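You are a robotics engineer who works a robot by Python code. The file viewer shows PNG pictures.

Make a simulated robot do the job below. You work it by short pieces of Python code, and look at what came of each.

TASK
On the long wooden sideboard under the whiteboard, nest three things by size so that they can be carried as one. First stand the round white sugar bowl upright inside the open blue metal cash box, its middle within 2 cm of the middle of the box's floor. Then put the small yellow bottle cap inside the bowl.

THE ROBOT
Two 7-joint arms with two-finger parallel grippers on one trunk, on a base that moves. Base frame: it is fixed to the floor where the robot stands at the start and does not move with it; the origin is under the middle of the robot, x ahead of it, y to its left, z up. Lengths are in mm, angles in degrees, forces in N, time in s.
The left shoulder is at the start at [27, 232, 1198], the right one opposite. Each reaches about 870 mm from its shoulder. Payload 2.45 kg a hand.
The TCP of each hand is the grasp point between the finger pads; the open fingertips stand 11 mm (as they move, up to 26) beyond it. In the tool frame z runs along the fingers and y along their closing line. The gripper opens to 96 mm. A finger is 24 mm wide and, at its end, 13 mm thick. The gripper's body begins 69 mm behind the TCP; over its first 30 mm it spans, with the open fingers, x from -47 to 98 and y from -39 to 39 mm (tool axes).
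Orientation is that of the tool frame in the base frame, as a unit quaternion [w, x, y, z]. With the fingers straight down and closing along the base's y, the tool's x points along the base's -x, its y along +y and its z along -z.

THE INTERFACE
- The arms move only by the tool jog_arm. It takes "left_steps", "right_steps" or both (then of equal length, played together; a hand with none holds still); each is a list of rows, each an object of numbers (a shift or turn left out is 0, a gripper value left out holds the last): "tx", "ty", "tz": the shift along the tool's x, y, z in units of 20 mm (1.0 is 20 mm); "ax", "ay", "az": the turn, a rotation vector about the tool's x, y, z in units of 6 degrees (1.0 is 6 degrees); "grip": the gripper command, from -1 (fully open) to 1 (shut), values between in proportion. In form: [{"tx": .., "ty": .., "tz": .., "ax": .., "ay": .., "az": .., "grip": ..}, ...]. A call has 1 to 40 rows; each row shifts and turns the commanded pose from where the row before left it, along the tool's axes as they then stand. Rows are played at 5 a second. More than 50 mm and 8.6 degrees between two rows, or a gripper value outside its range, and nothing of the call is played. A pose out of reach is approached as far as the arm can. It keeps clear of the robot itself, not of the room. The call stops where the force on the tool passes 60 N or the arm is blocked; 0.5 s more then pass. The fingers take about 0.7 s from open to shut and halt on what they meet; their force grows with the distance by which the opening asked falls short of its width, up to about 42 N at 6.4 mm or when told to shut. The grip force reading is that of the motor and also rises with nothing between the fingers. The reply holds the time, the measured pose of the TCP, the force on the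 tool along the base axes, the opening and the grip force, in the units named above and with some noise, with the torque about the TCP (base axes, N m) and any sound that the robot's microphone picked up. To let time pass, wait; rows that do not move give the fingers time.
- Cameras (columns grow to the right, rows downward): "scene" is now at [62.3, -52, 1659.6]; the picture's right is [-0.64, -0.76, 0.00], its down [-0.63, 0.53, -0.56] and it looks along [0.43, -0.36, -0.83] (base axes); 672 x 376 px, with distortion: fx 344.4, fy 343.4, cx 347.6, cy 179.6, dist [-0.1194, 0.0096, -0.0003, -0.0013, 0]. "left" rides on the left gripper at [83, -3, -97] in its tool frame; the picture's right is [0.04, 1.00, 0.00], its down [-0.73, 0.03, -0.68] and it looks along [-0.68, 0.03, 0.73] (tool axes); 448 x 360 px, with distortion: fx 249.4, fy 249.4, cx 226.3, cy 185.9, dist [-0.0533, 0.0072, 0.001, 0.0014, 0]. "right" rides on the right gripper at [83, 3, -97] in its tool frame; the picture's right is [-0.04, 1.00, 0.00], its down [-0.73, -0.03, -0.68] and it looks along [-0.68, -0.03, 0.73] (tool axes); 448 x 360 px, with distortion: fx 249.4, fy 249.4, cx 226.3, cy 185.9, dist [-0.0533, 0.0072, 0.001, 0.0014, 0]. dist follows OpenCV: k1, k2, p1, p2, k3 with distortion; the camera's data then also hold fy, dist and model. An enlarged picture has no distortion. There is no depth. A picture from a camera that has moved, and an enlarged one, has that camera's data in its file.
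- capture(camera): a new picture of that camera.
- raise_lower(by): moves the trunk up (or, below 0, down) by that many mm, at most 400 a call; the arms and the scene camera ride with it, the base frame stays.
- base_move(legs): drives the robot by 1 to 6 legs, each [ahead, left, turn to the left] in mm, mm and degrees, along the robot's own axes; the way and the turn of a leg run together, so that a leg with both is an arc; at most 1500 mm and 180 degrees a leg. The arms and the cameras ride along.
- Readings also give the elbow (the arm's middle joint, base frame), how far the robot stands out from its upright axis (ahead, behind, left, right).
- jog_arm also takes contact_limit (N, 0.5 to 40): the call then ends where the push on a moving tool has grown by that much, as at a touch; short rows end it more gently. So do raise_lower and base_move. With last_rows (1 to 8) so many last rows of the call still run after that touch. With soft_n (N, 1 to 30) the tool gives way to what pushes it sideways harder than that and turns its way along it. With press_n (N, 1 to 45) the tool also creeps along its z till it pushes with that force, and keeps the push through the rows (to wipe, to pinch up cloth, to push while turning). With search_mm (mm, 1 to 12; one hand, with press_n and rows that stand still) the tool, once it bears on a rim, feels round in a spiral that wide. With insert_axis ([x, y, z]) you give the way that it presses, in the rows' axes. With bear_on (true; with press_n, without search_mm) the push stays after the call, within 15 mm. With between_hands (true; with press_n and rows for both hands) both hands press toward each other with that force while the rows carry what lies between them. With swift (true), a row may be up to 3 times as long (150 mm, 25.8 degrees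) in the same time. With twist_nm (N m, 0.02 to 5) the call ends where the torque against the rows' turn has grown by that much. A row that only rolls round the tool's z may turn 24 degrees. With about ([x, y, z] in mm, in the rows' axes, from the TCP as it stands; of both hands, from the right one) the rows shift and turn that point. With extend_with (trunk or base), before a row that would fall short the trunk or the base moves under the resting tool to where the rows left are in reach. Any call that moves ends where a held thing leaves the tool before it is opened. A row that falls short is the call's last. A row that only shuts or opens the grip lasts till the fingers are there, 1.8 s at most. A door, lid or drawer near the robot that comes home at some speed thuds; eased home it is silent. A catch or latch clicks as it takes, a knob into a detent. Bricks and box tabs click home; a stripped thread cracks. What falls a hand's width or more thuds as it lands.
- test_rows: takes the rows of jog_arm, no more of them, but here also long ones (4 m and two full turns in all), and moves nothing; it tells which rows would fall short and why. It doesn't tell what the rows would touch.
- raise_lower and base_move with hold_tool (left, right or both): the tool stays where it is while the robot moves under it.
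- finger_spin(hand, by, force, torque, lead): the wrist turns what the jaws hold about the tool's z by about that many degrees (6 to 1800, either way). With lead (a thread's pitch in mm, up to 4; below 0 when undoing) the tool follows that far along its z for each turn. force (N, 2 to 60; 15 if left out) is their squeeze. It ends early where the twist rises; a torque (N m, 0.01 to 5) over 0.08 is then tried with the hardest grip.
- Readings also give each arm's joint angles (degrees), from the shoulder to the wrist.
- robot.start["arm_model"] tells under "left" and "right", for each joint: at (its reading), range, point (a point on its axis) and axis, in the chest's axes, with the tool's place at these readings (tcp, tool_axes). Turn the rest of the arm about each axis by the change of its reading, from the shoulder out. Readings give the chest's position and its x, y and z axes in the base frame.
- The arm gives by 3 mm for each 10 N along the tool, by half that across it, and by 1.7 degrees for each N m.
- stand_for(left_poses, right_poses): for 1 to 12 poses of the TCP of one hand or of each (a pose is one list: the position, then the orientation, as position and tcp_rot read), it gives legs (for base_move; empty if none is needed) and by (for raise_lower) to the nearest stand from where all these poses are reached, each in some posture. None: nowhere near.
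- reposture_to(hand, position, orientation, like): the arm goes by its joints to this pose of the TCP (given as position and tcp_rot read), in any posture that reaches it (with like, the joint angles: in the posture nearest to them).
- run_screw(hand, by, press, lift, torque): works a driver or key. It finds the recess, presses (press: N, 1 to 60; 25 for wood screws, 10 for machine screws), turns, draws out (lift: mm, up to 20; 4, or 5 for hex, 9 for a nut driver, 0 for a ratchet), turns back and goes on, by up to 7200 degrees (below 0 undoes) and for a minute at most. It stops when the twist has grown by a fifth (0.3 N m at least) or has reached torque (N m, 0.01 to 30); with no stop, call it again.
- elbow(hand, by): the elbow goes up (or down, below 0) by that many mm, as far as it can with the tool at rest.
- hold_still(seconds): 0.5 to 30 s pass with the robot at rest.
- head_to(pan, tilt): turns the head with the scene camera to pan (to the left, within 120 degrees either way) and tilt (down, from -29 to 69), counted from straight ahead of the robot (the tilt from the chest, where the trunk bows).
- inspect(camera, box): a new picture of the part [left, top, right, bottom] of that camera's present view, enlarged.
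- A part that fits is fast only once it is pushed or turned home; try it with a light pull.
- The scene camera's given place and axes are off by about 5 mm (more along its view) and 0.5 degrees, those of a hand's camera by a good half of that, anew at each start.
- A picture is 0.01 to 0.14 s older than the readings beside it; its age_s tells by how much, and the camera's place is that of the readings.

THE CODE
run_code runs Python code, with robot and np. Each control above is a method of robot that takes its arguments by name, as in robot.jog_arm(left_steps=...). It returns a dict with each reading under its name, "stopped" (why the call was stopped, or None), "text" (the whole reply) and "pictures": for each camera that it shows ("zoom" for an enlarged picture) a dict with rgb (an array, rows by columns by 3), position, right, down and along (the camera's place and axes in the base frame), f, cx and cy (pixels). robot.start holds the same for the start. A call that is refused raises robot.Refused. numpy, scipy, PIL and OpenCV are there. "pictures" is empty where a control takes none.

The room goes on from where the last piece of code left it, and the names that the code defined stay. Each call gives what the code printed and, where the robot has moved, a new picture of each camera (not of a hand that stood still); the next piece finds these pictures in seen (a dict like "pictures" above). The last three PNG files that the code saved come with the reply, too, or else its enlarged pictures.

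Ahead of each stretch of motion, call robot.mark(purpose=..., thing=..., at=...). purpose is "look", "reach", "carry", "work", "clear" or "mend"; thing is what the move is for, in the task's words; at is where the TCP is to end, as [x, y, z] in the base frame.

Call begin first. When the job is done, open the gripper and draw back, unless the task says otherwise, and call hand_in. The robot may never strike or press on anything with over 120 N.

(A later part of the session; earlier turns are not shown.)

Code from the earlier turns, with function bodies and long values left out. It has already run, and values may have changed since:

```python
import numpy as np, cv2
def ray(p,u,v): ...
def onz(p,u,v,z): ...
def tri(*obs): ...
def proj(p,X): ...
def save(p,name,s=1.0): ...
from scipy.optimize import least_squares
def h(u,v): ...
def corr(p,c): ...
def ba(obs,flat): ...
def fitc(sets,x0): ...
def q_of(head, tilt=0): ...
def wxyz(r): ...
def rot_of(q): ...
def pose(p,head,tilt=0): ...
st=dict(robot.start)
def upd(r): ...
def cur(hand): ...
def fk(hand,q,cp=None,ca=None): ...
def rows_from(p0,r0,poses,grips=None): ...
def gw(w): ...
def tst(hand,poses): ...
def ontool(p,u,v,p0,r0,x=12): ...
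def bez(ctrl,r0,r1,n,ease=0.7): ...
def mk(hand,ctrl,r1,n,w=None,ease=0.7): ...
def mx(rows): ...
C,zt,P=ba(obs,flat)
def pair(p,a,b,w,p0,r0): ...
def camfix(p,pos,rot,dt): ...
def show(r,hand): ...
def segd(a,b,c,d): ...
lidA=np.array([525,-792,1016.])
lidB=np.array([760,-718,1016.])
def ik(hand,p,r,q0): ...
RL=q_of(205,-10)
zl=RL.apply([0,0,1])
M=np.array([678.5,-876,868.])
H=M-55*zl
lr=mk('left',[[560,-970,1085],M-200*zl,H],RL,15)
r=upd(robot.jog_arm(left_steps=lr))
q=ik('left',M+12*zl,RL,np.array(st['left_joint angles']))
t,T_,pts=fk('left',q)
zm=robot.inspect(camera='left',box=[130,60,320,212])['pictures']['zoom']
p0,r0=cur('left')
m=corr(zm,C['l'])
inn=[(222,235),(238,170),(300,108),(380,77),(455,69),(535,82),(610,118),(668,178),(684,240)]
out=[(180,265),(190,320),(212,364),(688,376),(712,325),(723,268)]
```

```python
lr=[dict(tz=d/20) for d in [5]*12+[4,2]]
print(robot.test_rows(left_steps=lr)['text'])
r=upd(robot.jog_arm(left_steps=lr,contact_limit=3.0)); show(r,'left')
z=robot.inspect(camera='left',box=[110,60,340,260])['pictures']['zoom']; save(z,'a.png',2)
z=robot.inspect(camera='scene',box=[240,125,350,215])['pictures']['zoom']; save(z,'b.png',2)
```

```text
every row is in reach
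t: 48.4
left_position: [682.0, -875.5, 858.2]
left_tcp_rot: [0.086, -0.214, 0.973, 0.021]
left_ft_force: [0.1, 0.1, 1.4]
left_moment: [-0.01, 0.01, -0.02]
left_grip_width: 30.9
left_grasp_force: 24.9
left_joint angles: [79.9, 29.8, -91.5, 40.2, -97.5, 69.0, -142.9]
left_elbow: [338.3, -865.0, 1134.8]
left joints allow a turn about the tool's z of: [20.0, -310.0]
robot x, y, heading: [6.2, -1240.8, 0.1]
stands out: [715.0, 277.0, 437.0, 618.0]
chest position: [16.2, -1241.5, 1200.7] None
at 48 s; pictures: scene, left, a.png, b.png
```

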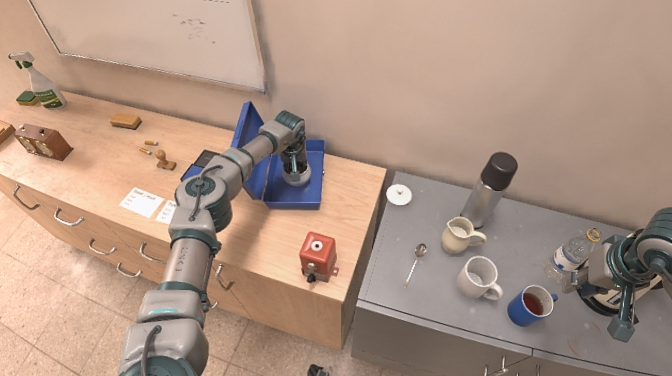

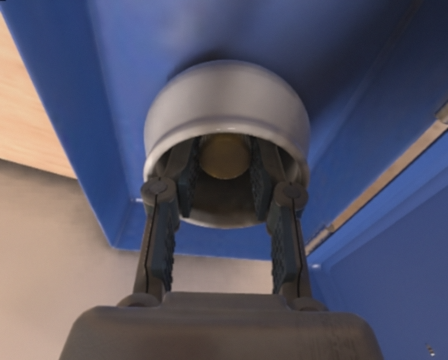

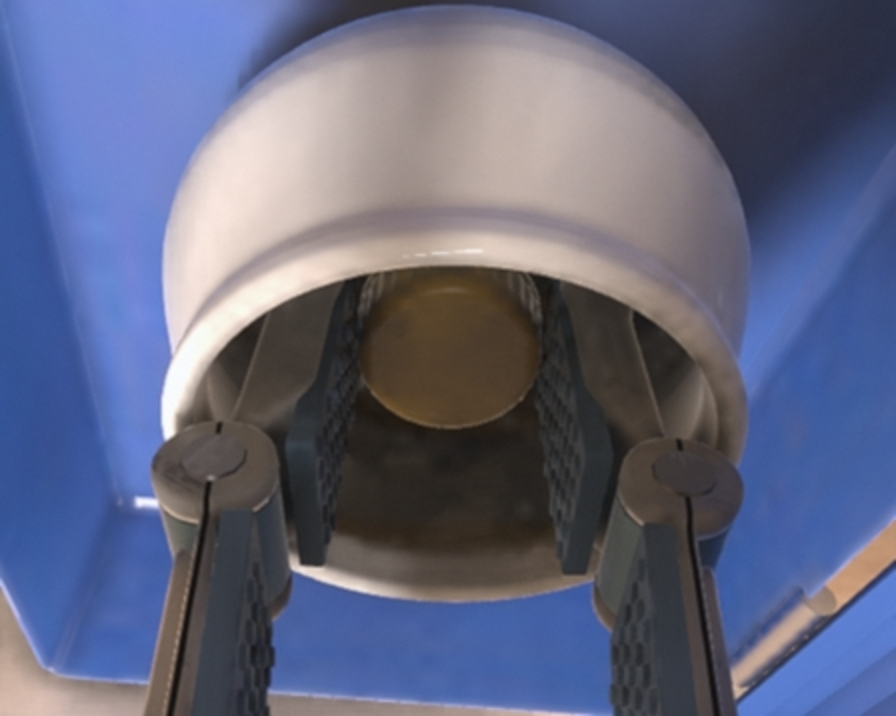

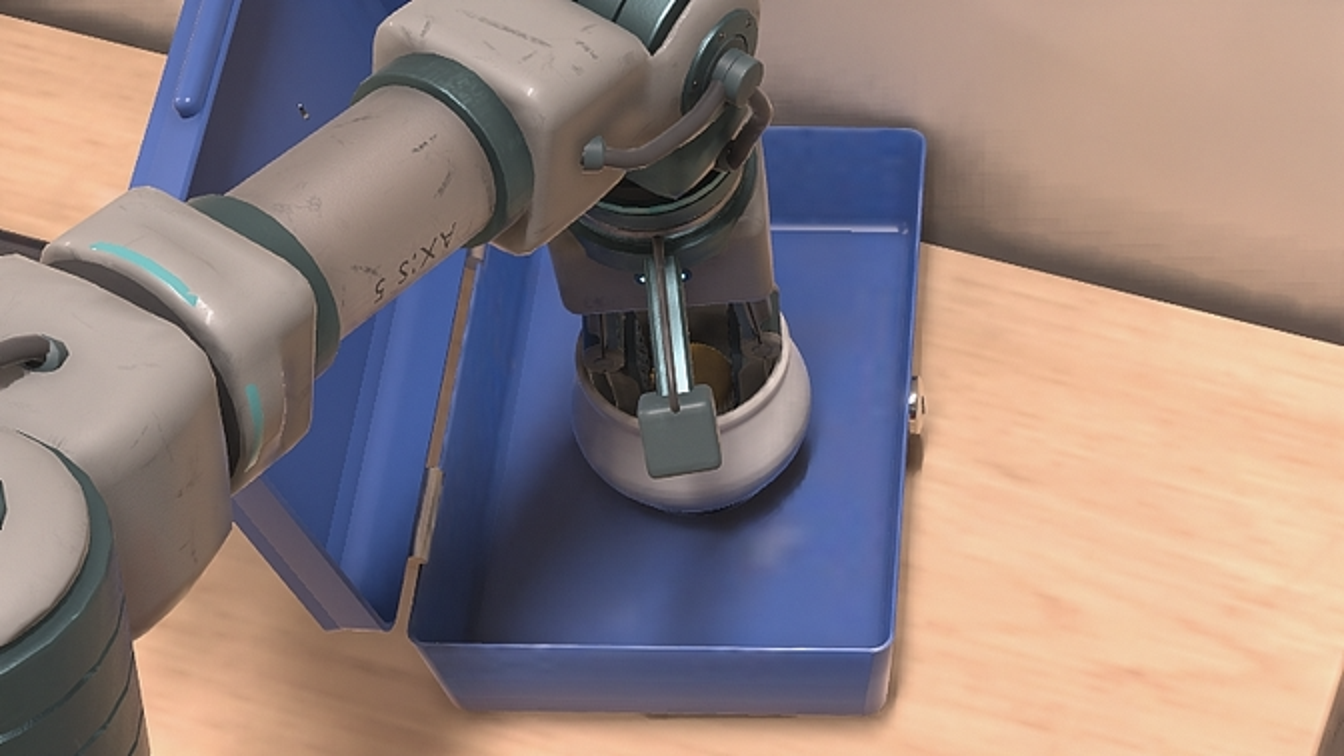

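```python
r=upd(robot.jog_arm(left_steps=[dict(tz=0.13),dict(tz=0.12)],contact_limit=3.0)); show(r,'left')
robot.mark(purpose='clear',thing='small yellow bottle cap',at=[585,-900,1090])
r=upd(robot.jog_arm(left_steps=[dict(grip=gw(35.5)),dict(tz=0.0)])); show(r,'left')
z=robot.inspect(camera='left',box=[110,60,340,260])['pictures']['zoom']; save(z,'a.png',2)
z=robot.inspect(camera='scene',box=[240,125,350,215])['pictures']['zoom']; save(z,'b.png',2)
```

```text
t: 49.3
left_position: [683.2, -874.7, 853.5]
left_tcp_rot: [0.086, -0.214, 0.973, 0.021]
left_ft_force: [-0.9, -0.5, 0.4]
left_moment: [0.01, 0.03, -0.01]
left_grip_width: 30.9
left_grasp_force: 24.8
left_joint angles: [79.4, 29.3, -91.5, 39.3, -97.4, 68.5, -143.4]
left_elbow: [335.5, -866.3, 1134.4]
left joints allow a turn about the tool's z of: [20.0, -320.0]
robot x, y, heading: [6.2, -1240.8, 0.1]
stands out: [715.0, 277.0, 434.0, 618.0]
chest position: [16.1, -1241.4, 1200.7] None
t: 50.4
left_position: [682.6, -874.4, 852.5]
left_tcp_rot: [0.086, -0.218, 0.972, 0.02]
left_ft_force: [0.5, 0.5, 1.3]
left_mean force: [0.07, 0.34, 0.63]
left_moment: [-0.04, -0.02, 0.02]
left_grip_width: 33.5
left_grasp_force: 0.1
left_joint angles: [79.4, 29.3, -91.4, 39.1, -97.4, 68.5, -143.0]
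left_elbow: [335.5, -866.3, 1134.4]
left joints allow a turn about the tool's z of: [20.0, -320.0]
robot x, y, heading: [6.2, -1240.8, 0.1]
stands out: [715.0, 277.0, 434.0, 618.0]
chest position: [16.1, -1241.4, 1200.7] None
at 50 s; pictures: scene, left, a.png, b.png
```

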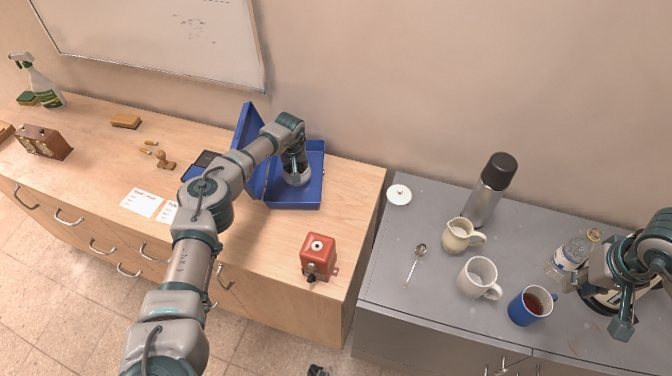

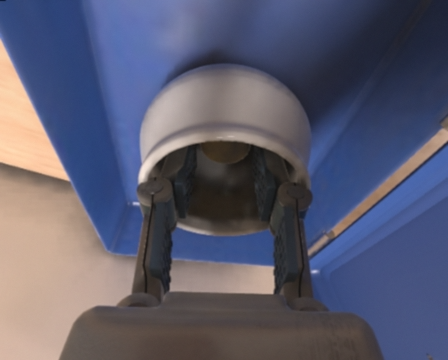

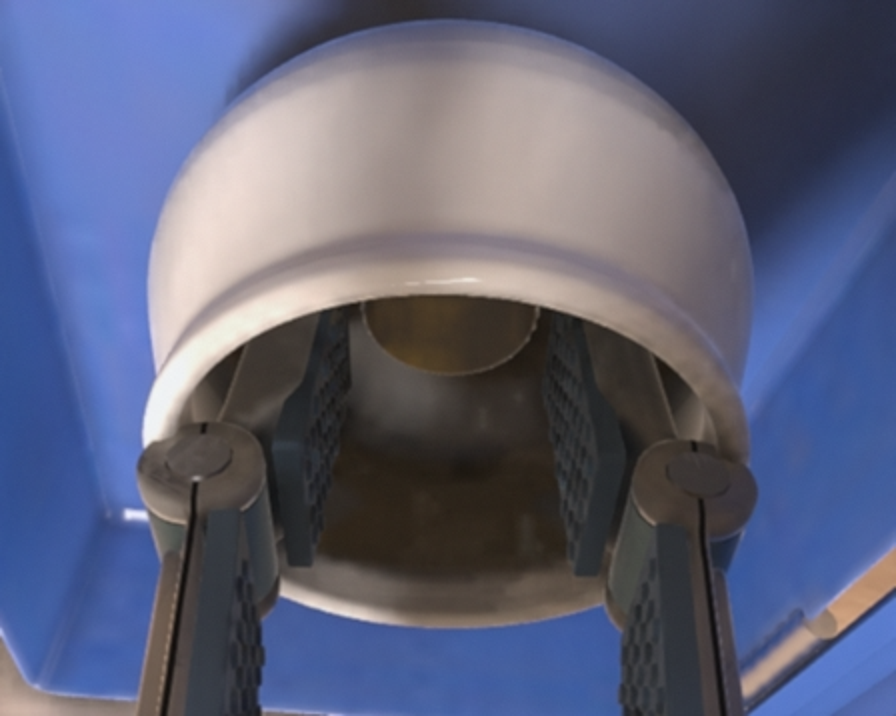

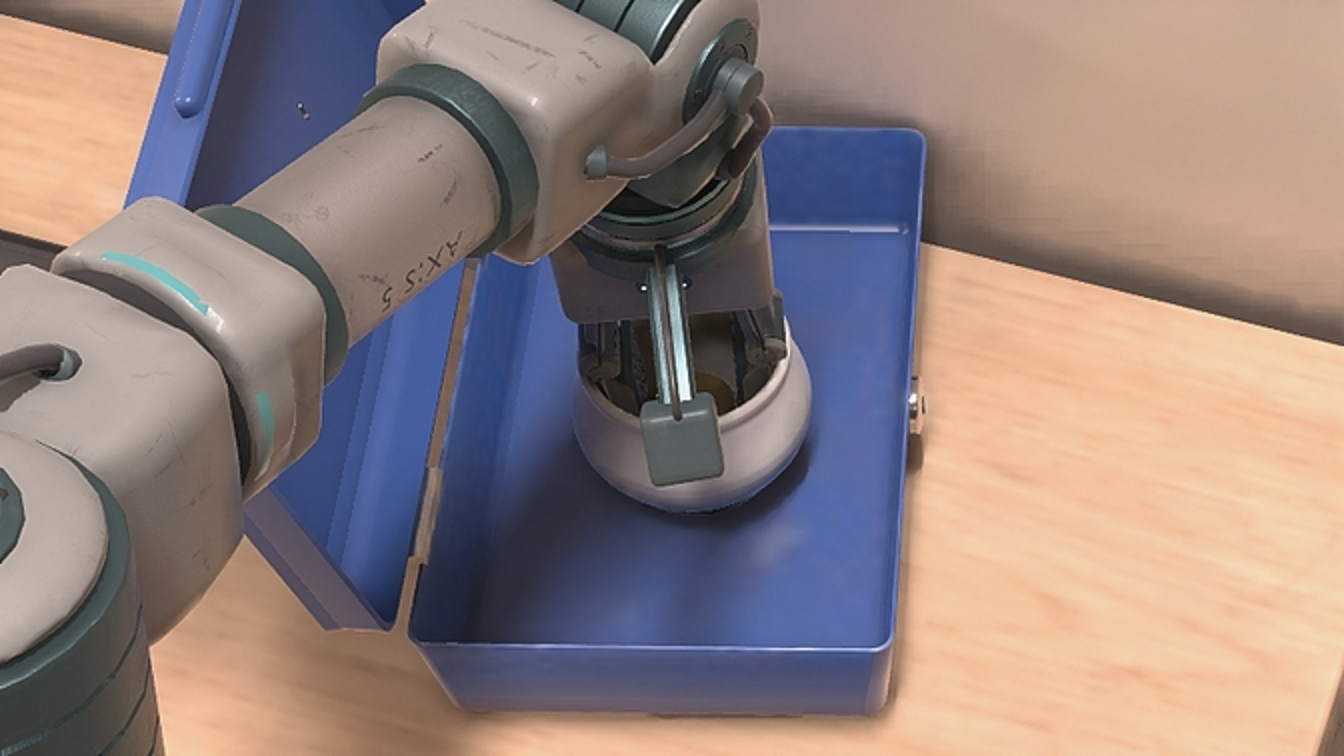

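```python
p0,r0=cur('left'); zl=r0.apply([0,0,1]); E=[585,-950,1090]
robot.mark(purpose='clear',thing='small yellow bottle cap',at=E)
ps=[(p0-d*zl,r0) for d in (4,12,24,39,57)]+bez([p0-57*zl,p0-180*zl,E],r0,q_of(205,0),10,ease=0.4)
g=[None]*8+[gw(w) for w in (45,55,65,75,85,96,96)]
lr=rows_from(p0,r0,ps,g)
print(mx(lr),robot.test_rows(left_steps=lr)['text'])
r=upd(robot.jog_arm(left_steps=lr)); print(r['text'])
zF=robot.inspect(camera='left',box=[150,40,370,230])['pictures']['zoom']; save(zF,'a.png',2)
zFs=robot.inspect(camera='scene',box=[90,90,400,260])['pictures']['zoom']; save(zFs,'b.png',2)
```

```text
(np.float64(26.867593115530717), np.float64(1.2344094228299012)) every row is in reach
t: 54.1
left_position: [583.8, -948.8, 1090.3]
left_tcp_rot: [-0.002, -0.216, 0.976, -0.001]
left_ft_force: [0.5, 0.3, -2.0]
left_moment: [0.01, 0.0, 0.0]
left_grip_width: 36.4
left_grasp_force: 0.0
left_joint angles: [99.6, 41.9, -85.8, 75.3, -86.6, 100.4, -121.6]
left_elbow: [303.0, -800.8, 1240.3]
right_position: [390.2, -1547.9, 1134.4]
right_tcp_rot: [0.07, 0.001, 0.998, -0.001]
right_ft_force: [0.4, 0.4, 0.7]
right_moment: [0.01, 0.02, -0.01]
right_grip_width: 23.0
right_grasp_force: 0.0
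right_joint angles: [97.1, 69.5, -69.1, 124.8, -80.4, 105.6, -123.2]
right_elbow: [179.3, -1784.1, 1225.5]
left joints allow a turn about the tool's z of: [50.0, -290.0]
trunk travel left (down, up): [-371.0, 196.0]
robot x, y, heading: [6.1, -1240.8, 0.1]
stands out: [632.0, 277.0, 509.0, 617.0]
chest position: [16.2, -1241.1, 1200.7]
chest axes: [[0.9994, 0.0037, -0.0355], [-0.0037, 1.0, 0.0002], [0.0355, 0.0, 0.9994]]
head pan, tilt: [18.1, 52.0]
at 54 s; pictures: scene, left, a.png, b.png
```

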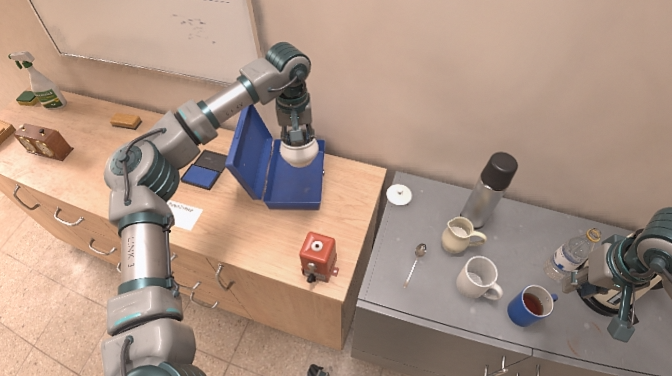

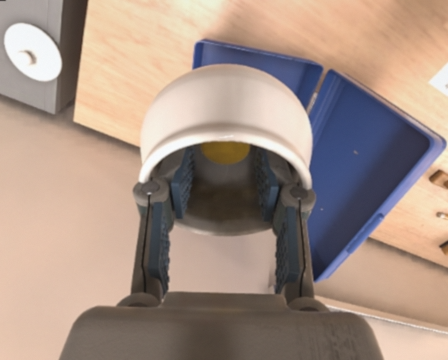

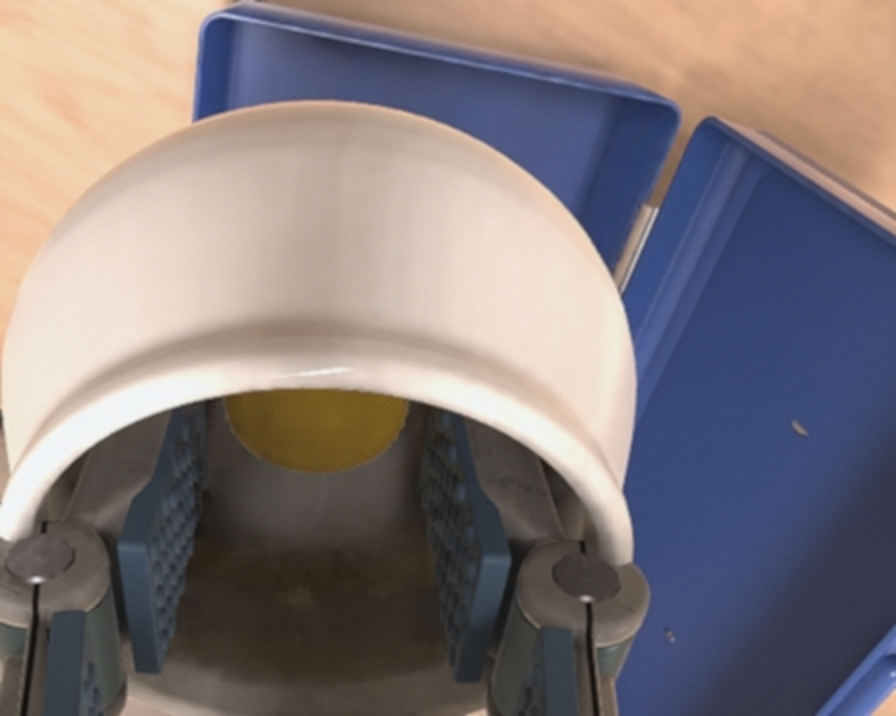

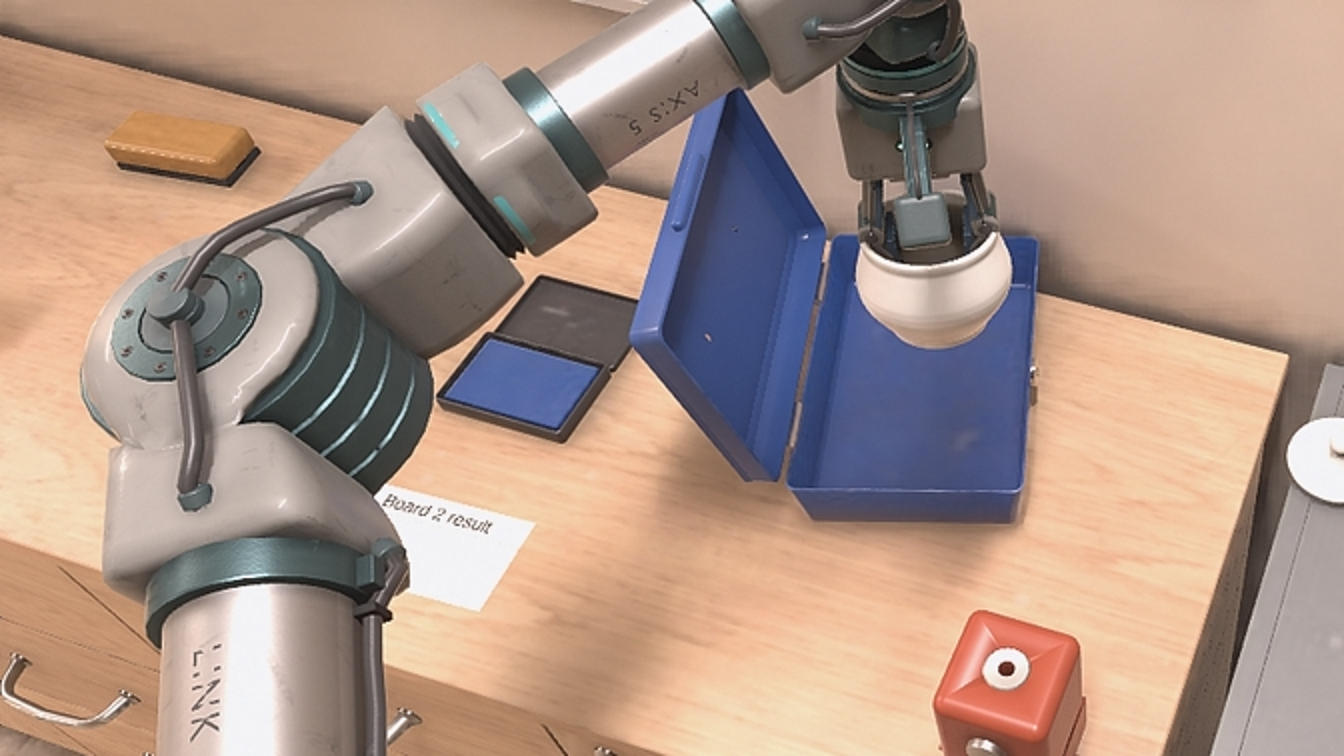

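```python
Tp=np.array([682.3,-874.5,853.0]); zl=RL.apply([0,0,1])
robot.mark(purpose='mend',thing='round white sugar bowl',at=Tp.tolist())
p0,r0=cur('left')
ps=bez([p0,[675,-885,1010],Tp+[0,0,80],Tp+[0,0,14]],r0,RL,16,ease=0.75)+[(Tp+[0,0,d],RL) for d in (9,5,2,0)]
lr=rows_from(p0,r0,ps,[-1.0]*len(ps))+[dict(tz=0.0)]*3
print(mx(lr),robot.test_rows(left_steps=lr)['text'])
r=upd(robot.jog_arm(left_steps=lr)); print(r['text'])
z=robot.inspect(camera='left',box=[110,60,340,260])['pictures']['zoom']; save(z,'a.png',2)
z=robot.inspect(camera='scene',box=[240,125,350,215])['pictures']['zoom']; save(z,'b.png',2)
```

```text
(np.float64(23.695986277889048), np.float64(0.9099389574666207)) every row is in reach
t: 60.1
left_position: [684.7, -874.0, 852.8]
left_tcp_rot: [0.086, -0.213, 0.973, 0.019]
left_ft_force: [0.4, -1.4, -0.8]
left_mean force: [-0.06, 0.3, -0.53]
left_moment: [-0.09, 0.0, 0.04]
left_grip_width: 36.4
left_grasp_force: 0.0
left_joint angles: [78.9, 28.7, -89.9, 38.0, -98.1, 68.9, -144.2]
left_elbow: [337.9, -867.1, 1131.9]
right_position: [390.1, -1548.2, 1134.3]
right_tcp_rot: [0.07, 0.001, 0.998, -0.001]
right_ft_force: [0.2, -0.8, 1.0]
right_mean force: [0.12, 0.17, 0.17]
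right_moment: [0.01, 0.02, 0.02]
right_grip_width: 23.0
right_grasp_force: 0.0
right_joint angles: [97.1, 69.5, -69.0, 124.8, -80.3, 105.6, -123.1]
right_elbow: [179.8, -1786.3, 1226.3]
left joints allow a turn about the tool's z of: [20.0, -320.0]
trunk travel left (down, up): [-371.0, 196.0]
robot x, y, heading: [6.1, -1240.8, 0.1]
stands out: [717.0, 277.0, 430.0, 618.0]
chest position: [16.4, -1241.4, 1200.7]
chest axes: [[0.9994, 0.0037, -0.0356], [-0.0037, 1.0, 0.0004], [0.0356, -0.0003, 0.9994]]
head pan, tilt: [18.1, 52.0]
at 60 s; pictures: scene, left, a.png, b.png
```

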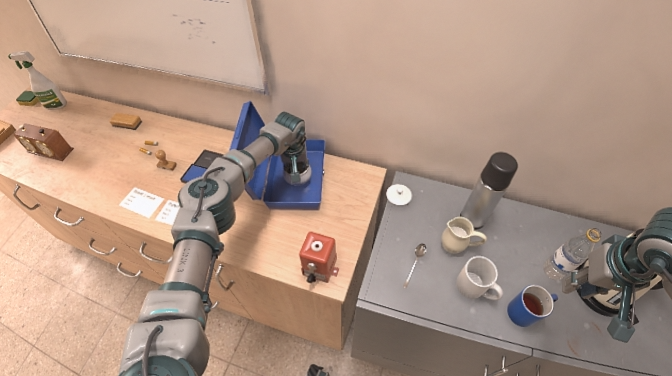

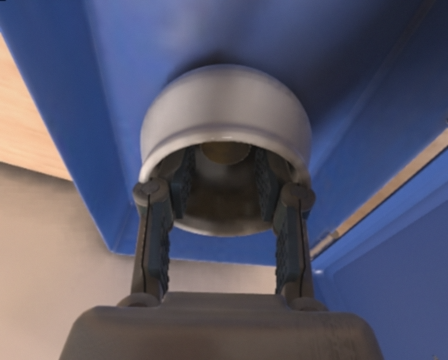

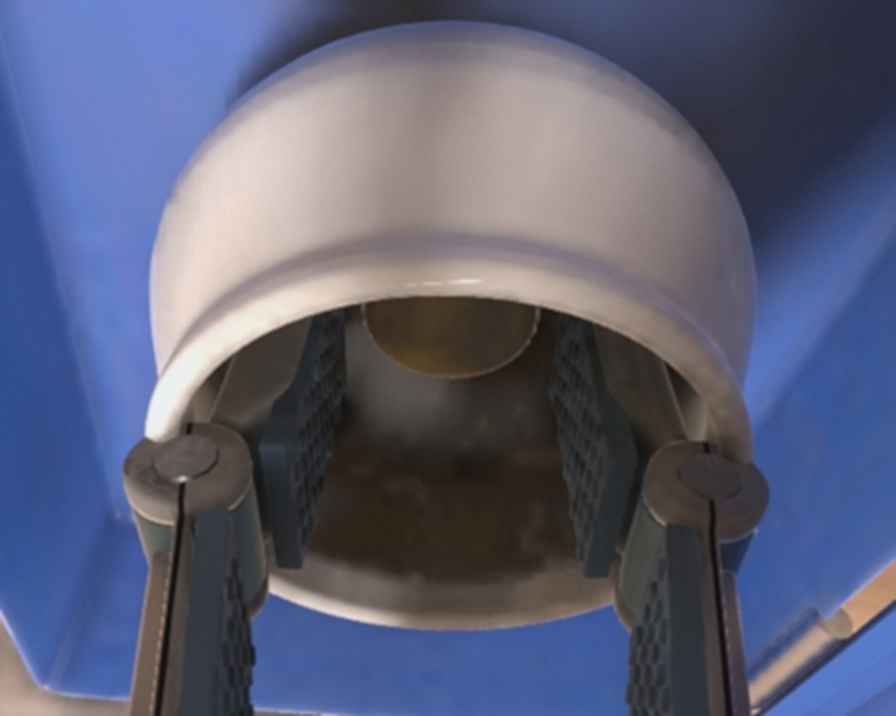

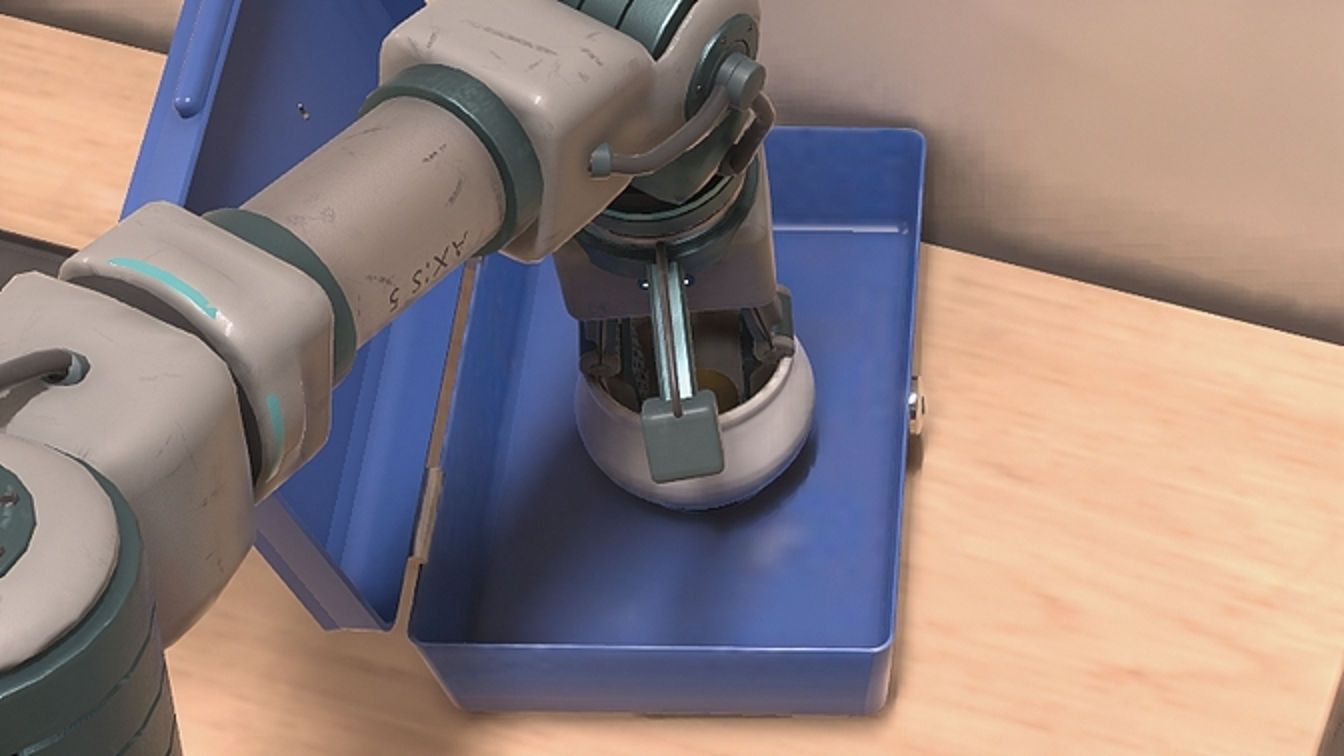

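```python
robot.mark(purpose='clear',thing='round white sugar bowl',at=[585,-950,1090])
r=upd(robot.jog_arm(left_steps=[dict(grip=gw(20)),dict(tz=0.0),dict(tz=0.0)])); show(r,'left')
if r['left_grip_width']<24 and r['left_grasp_force']<5:
    r=upd(robot.jog_arm(left_steps=[dict(tz=-d/20) for d in (3,5,5,3)]+[dict(tz=0.0)]*2)); show(r,'left')
z=robot.inspect(camera='left',box=[110,60,340,260])['pictures']['zoom']; save(z,'a.png',2)
z=robot.inspect(camera='scene',box=[240,125,350,215])['pictures']['zoom']; save(z,'b.png',2)
```

```text
t: 61.6
left_position: [683.6, -874.4, 854.0]
left_tcp_rot: [0.087, -0.213, 0.973, 0.018]
left_ft_force: [-0.4, 0.1, 0.4]
left_mean force: [0.04, 0.0, 0.04]
left_moment: [-0.02, 0.01, 0.01]
left_grip_width: 20.4
left_grasp_force: 0.0
left_joint angles: [78.9, 29.1, -89.9, 38.8, -98.3, 68.7, -143.7]
left_elbow: [337.3, -865.4, 1130.8]
left joints allow a turn about the tool's z of: [20.0, -320.0]
robot x, y, heading: [6.2, -1240.8, 0.1]
stands out: [716.0, 277.0, 432.0, 618.0]
chest position: [16.2, -1241.5, 1200.7] None
t: 63.0
left_position: [681.5, -876.5, 868.9]
left_tcp_rot: [0.087, -0.213, 0.973, 0.018]
left_ft_force: [-0.9, -1.1, 0.4]
left_mean force: [0.13, 0.16, -0.26]
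left_moment: [0.0, -0.01, 0.05]
left_grip_width: 20.4
left_grasp_force: 0.0
left_joint angles: [80.4, 30.9, -90.1, 42.8, -98.7, 70.4, -141.6]
left_elbow: [333.1, -857.1, 1143.4]
left joints allow a turn about the tool's z of: [30.0, -310.0]
robot x, y, heading: [6.2, -1240.8, 0.1]
stands out: [714.0, 277.0, 442.0, 618.0]
chest position: [16.2, -1241.4, 1200.7] None
at 63 s; pictures: scene, left, a.png, b.png
```

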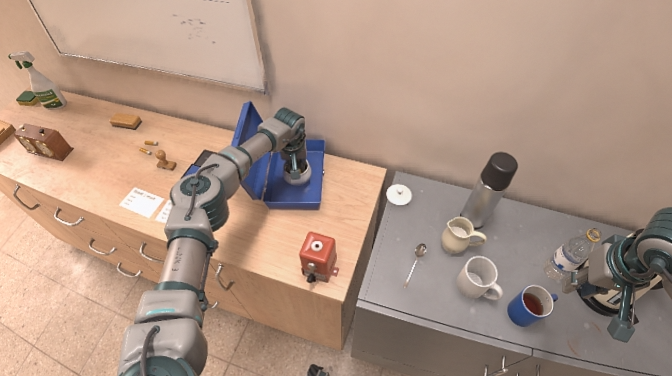

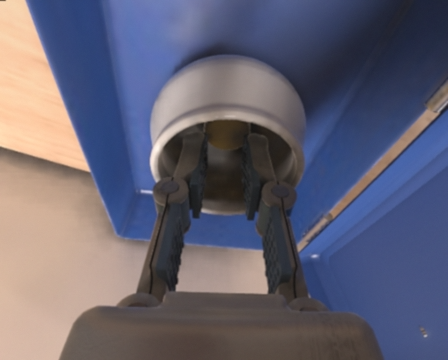

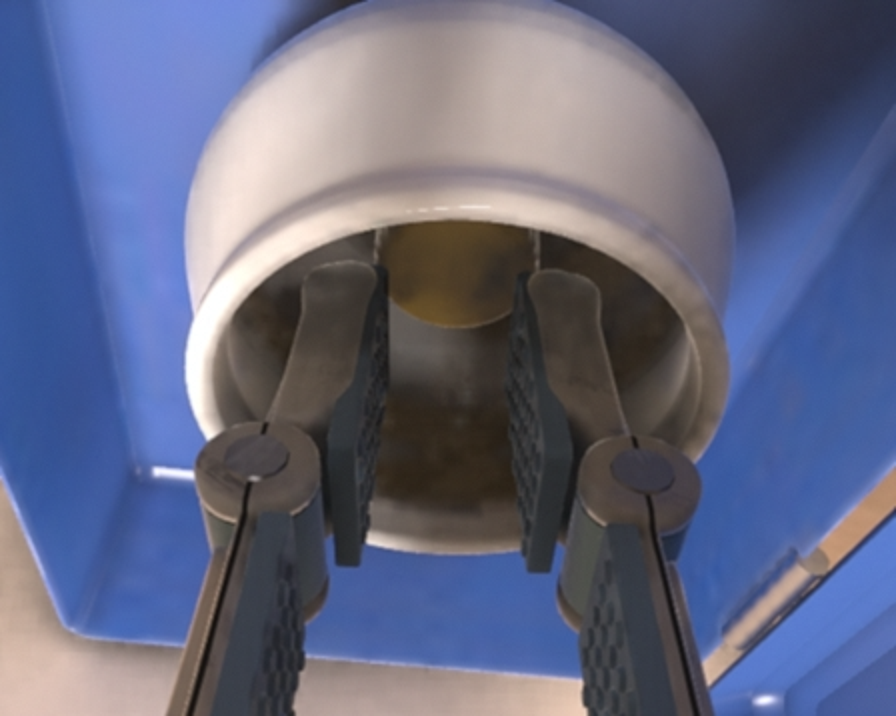

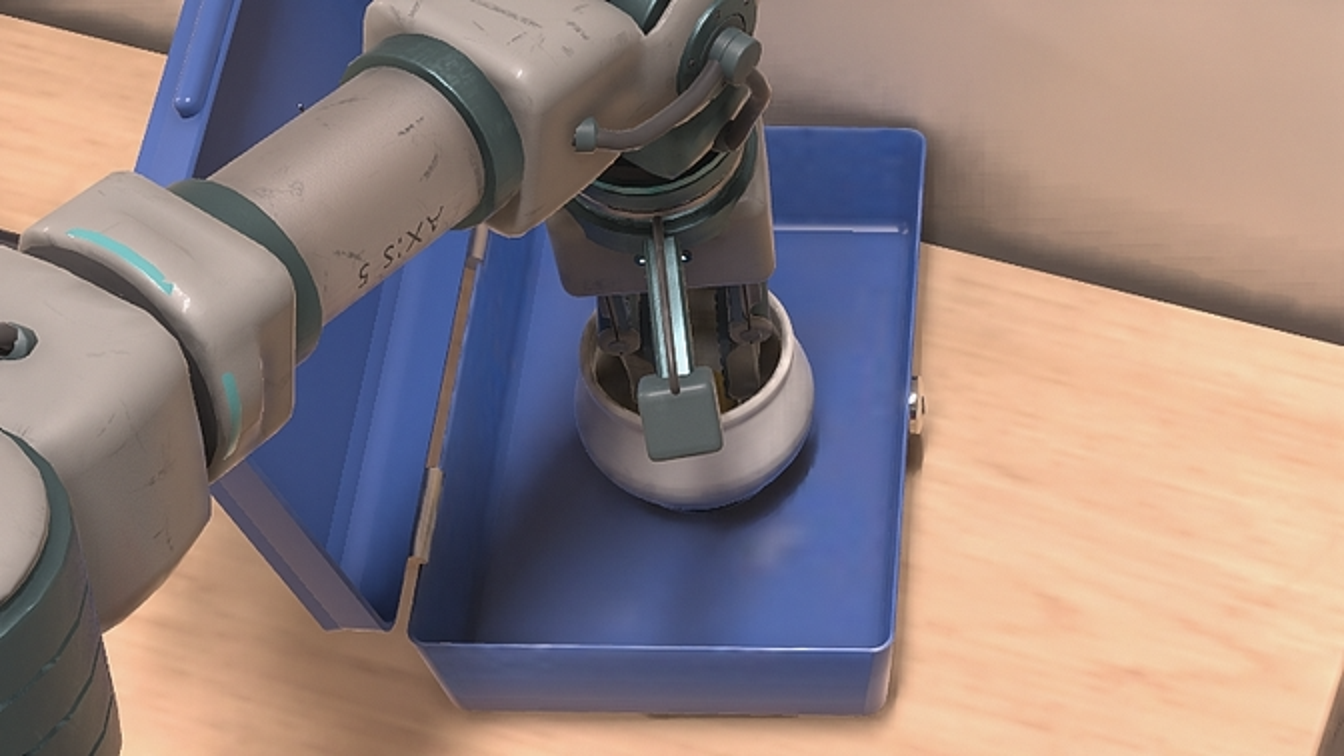

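```python
p0,r0=cur('left'); zl=r0.apply([0,0,1]); E=[585,-950,1090]
ps=[(p0-d*zl,r0) for d in (8,22,42)]+bez([p0-42*zl,p0-165*zl,E],r0,q_of(205,0),10,ease=0.4)
g=[None]*6+[gw(w) for w in (35,48,61,74,87,96,96)]
lr=rows_from(p0,r0,ps,g); rr=[dict(tz=0.0) if a is None else dict(grip=a) for a in g]
r=upd(robot.jog_arm(left_steps=lr,right_steps=rr)); print(r['text'])
zF=robot.inspect(camera='left',box=[150,25,370,215])['pictures']['zoom']; save(zF,'a.png',2)
zFs=robot.inspect(camera='scene',box=[240,125,350,215])['pictures']['zoom']; save(zFs,'b.png',2)
```

```text
t: 66.7
left_position: [585.3, -950.1, 1091.6]
left_tcp_rot: [-0.001, -0.217, 0.976, 0.001]
left_ft_force: [0.2, -0.4, 0.4]
left_moment: [-0.04, 0.04, 0.01]
left_grip_width: 96.0
left_grasp_force: 0.2
left_joint angles: [99.2, 41.4, -85.9, 74.6, -86.9, 100.2, -121.5]
left_elbow: [304.3, -803.8, 1242.1]
right_position: [390.5, -1550.1, 1135.7]
right_tcp_rot: [0.07, 0.002, 0.998, 0.001]
right_ft_force: [-0.2, -0.1, 0.2]
right_moment: [0.0, 0.0, -0.02]
right_grip_width: 95.7
right_grasp_force: 0.1
right_joint angles: [96.5, 69.9, -69.2, 124.8, -80.7, 105.0, -123.6]
right_elbow: [175.6, -1787.5, 1229.7]
left joints allow a turn about the tool's z of: [50.0, -290.0]
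right joints allow a turn about the tool's z of: [290.0, -40.0]
trunk travel left (down, up): [-371.0, 196.0]
robot x, y, heading: [6.1, -1240.8, 0.1]
stands out: [634.0, 277.0, 506.0, 619.0]
chest position: [16.1, -1242.0, 1205.1]
chest axes: [[0.9994, 0.0037, -0.0334], [-0.0037, 1.0, 0.0005], [0.0334, -0.0004, 0.9994]]
head pan, tilt: [18.1, 52.0]
at 67 s; pictures: scene, right, left, a.png, b.png
```

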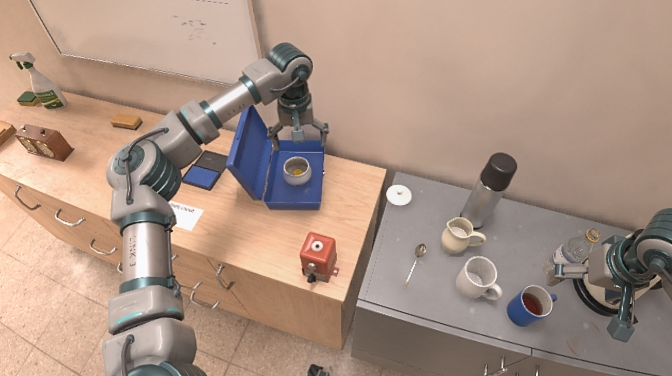

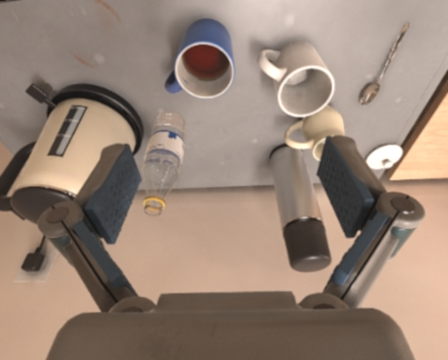

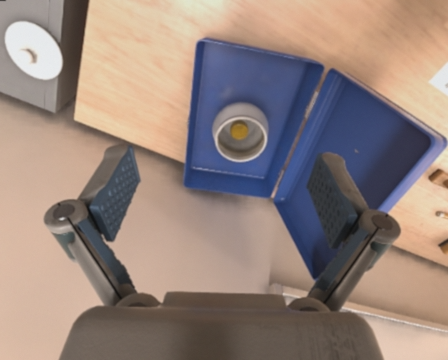

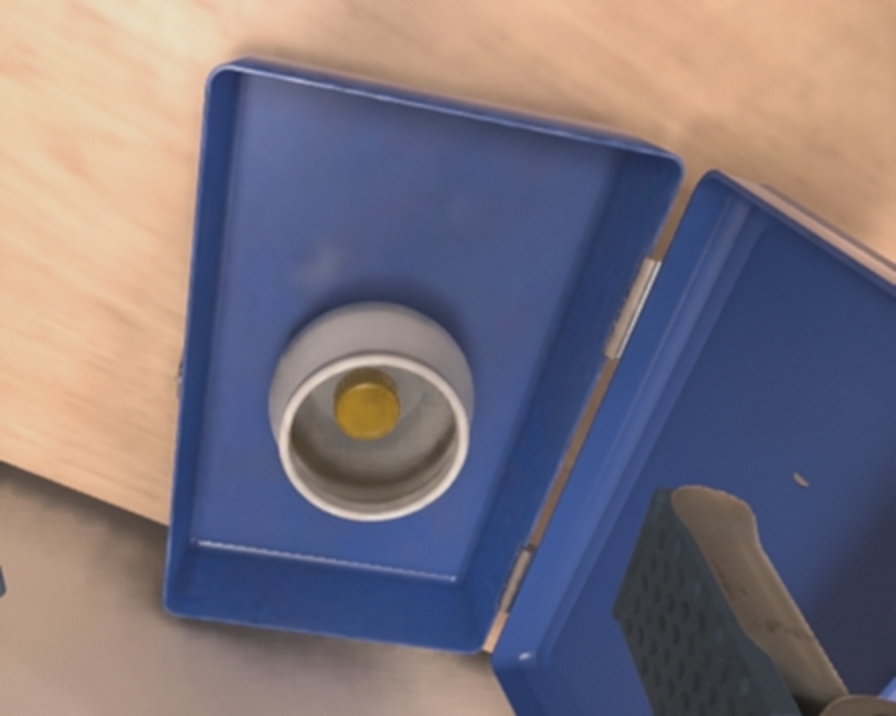

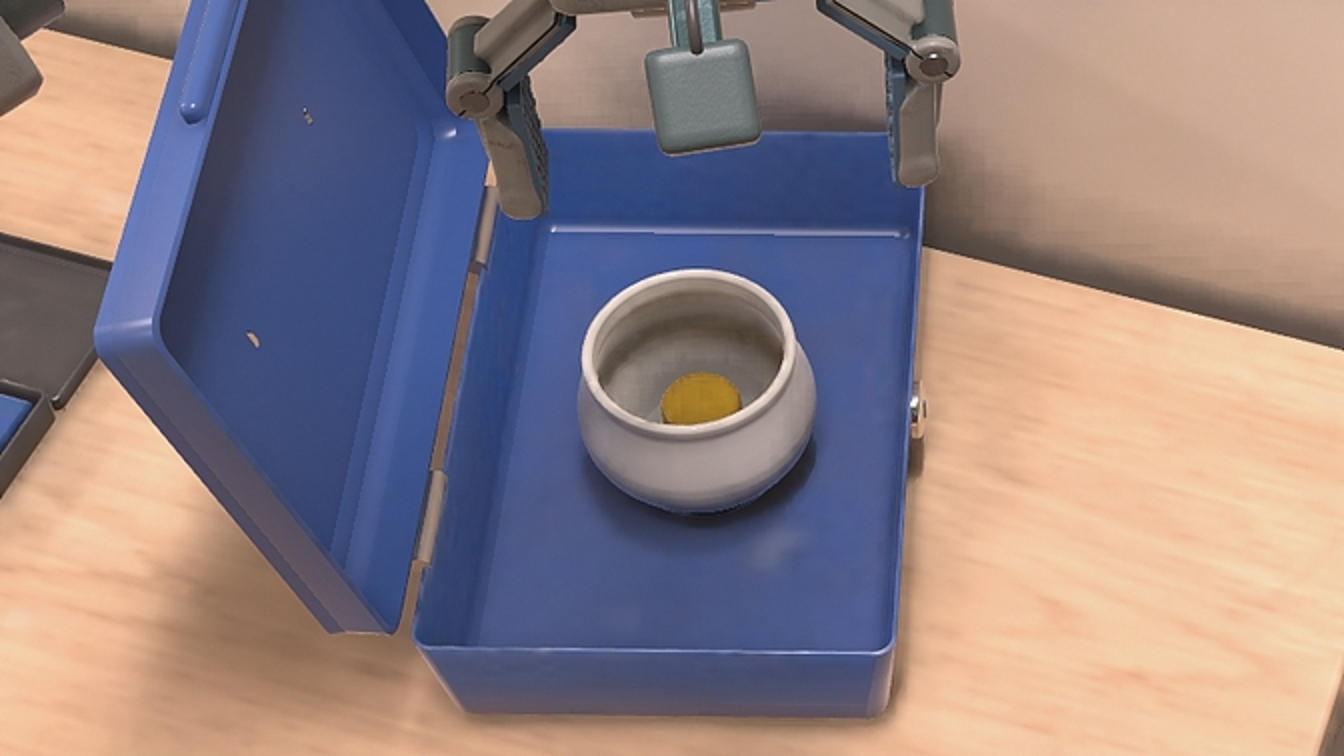

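```python
F=corr(zF,C['l'])
Q=np.array([onz(F,*h(*c),856.5) for c in [(207,62),(688,160),(480,655),(162,615)]]); print(Q,Q.mean(0))
rimF=[(278,440),(300,381),(372,351),(440,375),(470,435),(445,495),(375,523),(305,500)]
f=least_squares(lambda x:[np.linalg.norm(onz(F,*h(u,v),867)[:2]-x[:2])-x[2] for u,v in rimF],[680,-874,39])
print(f.x,'offset mm',np.linalg.norm(f.x[:2]-Q.mean(0)[:2]))
```

```text
[[ 587.9 -989.2  856.5]
 [ 538.6 -831.1  856.5]
 [ 773.9 -756.3  856.5]
 [ 824.6 -914.8  856.5]] [ 681.3 -872.9  856.5]
[ 682.  -874.1   40.8] offset mm 1.4419991603794187
at 67 s; pictures: none, as the robot has not moved
```

Request:
hand_in()

```text
Handed in.
```

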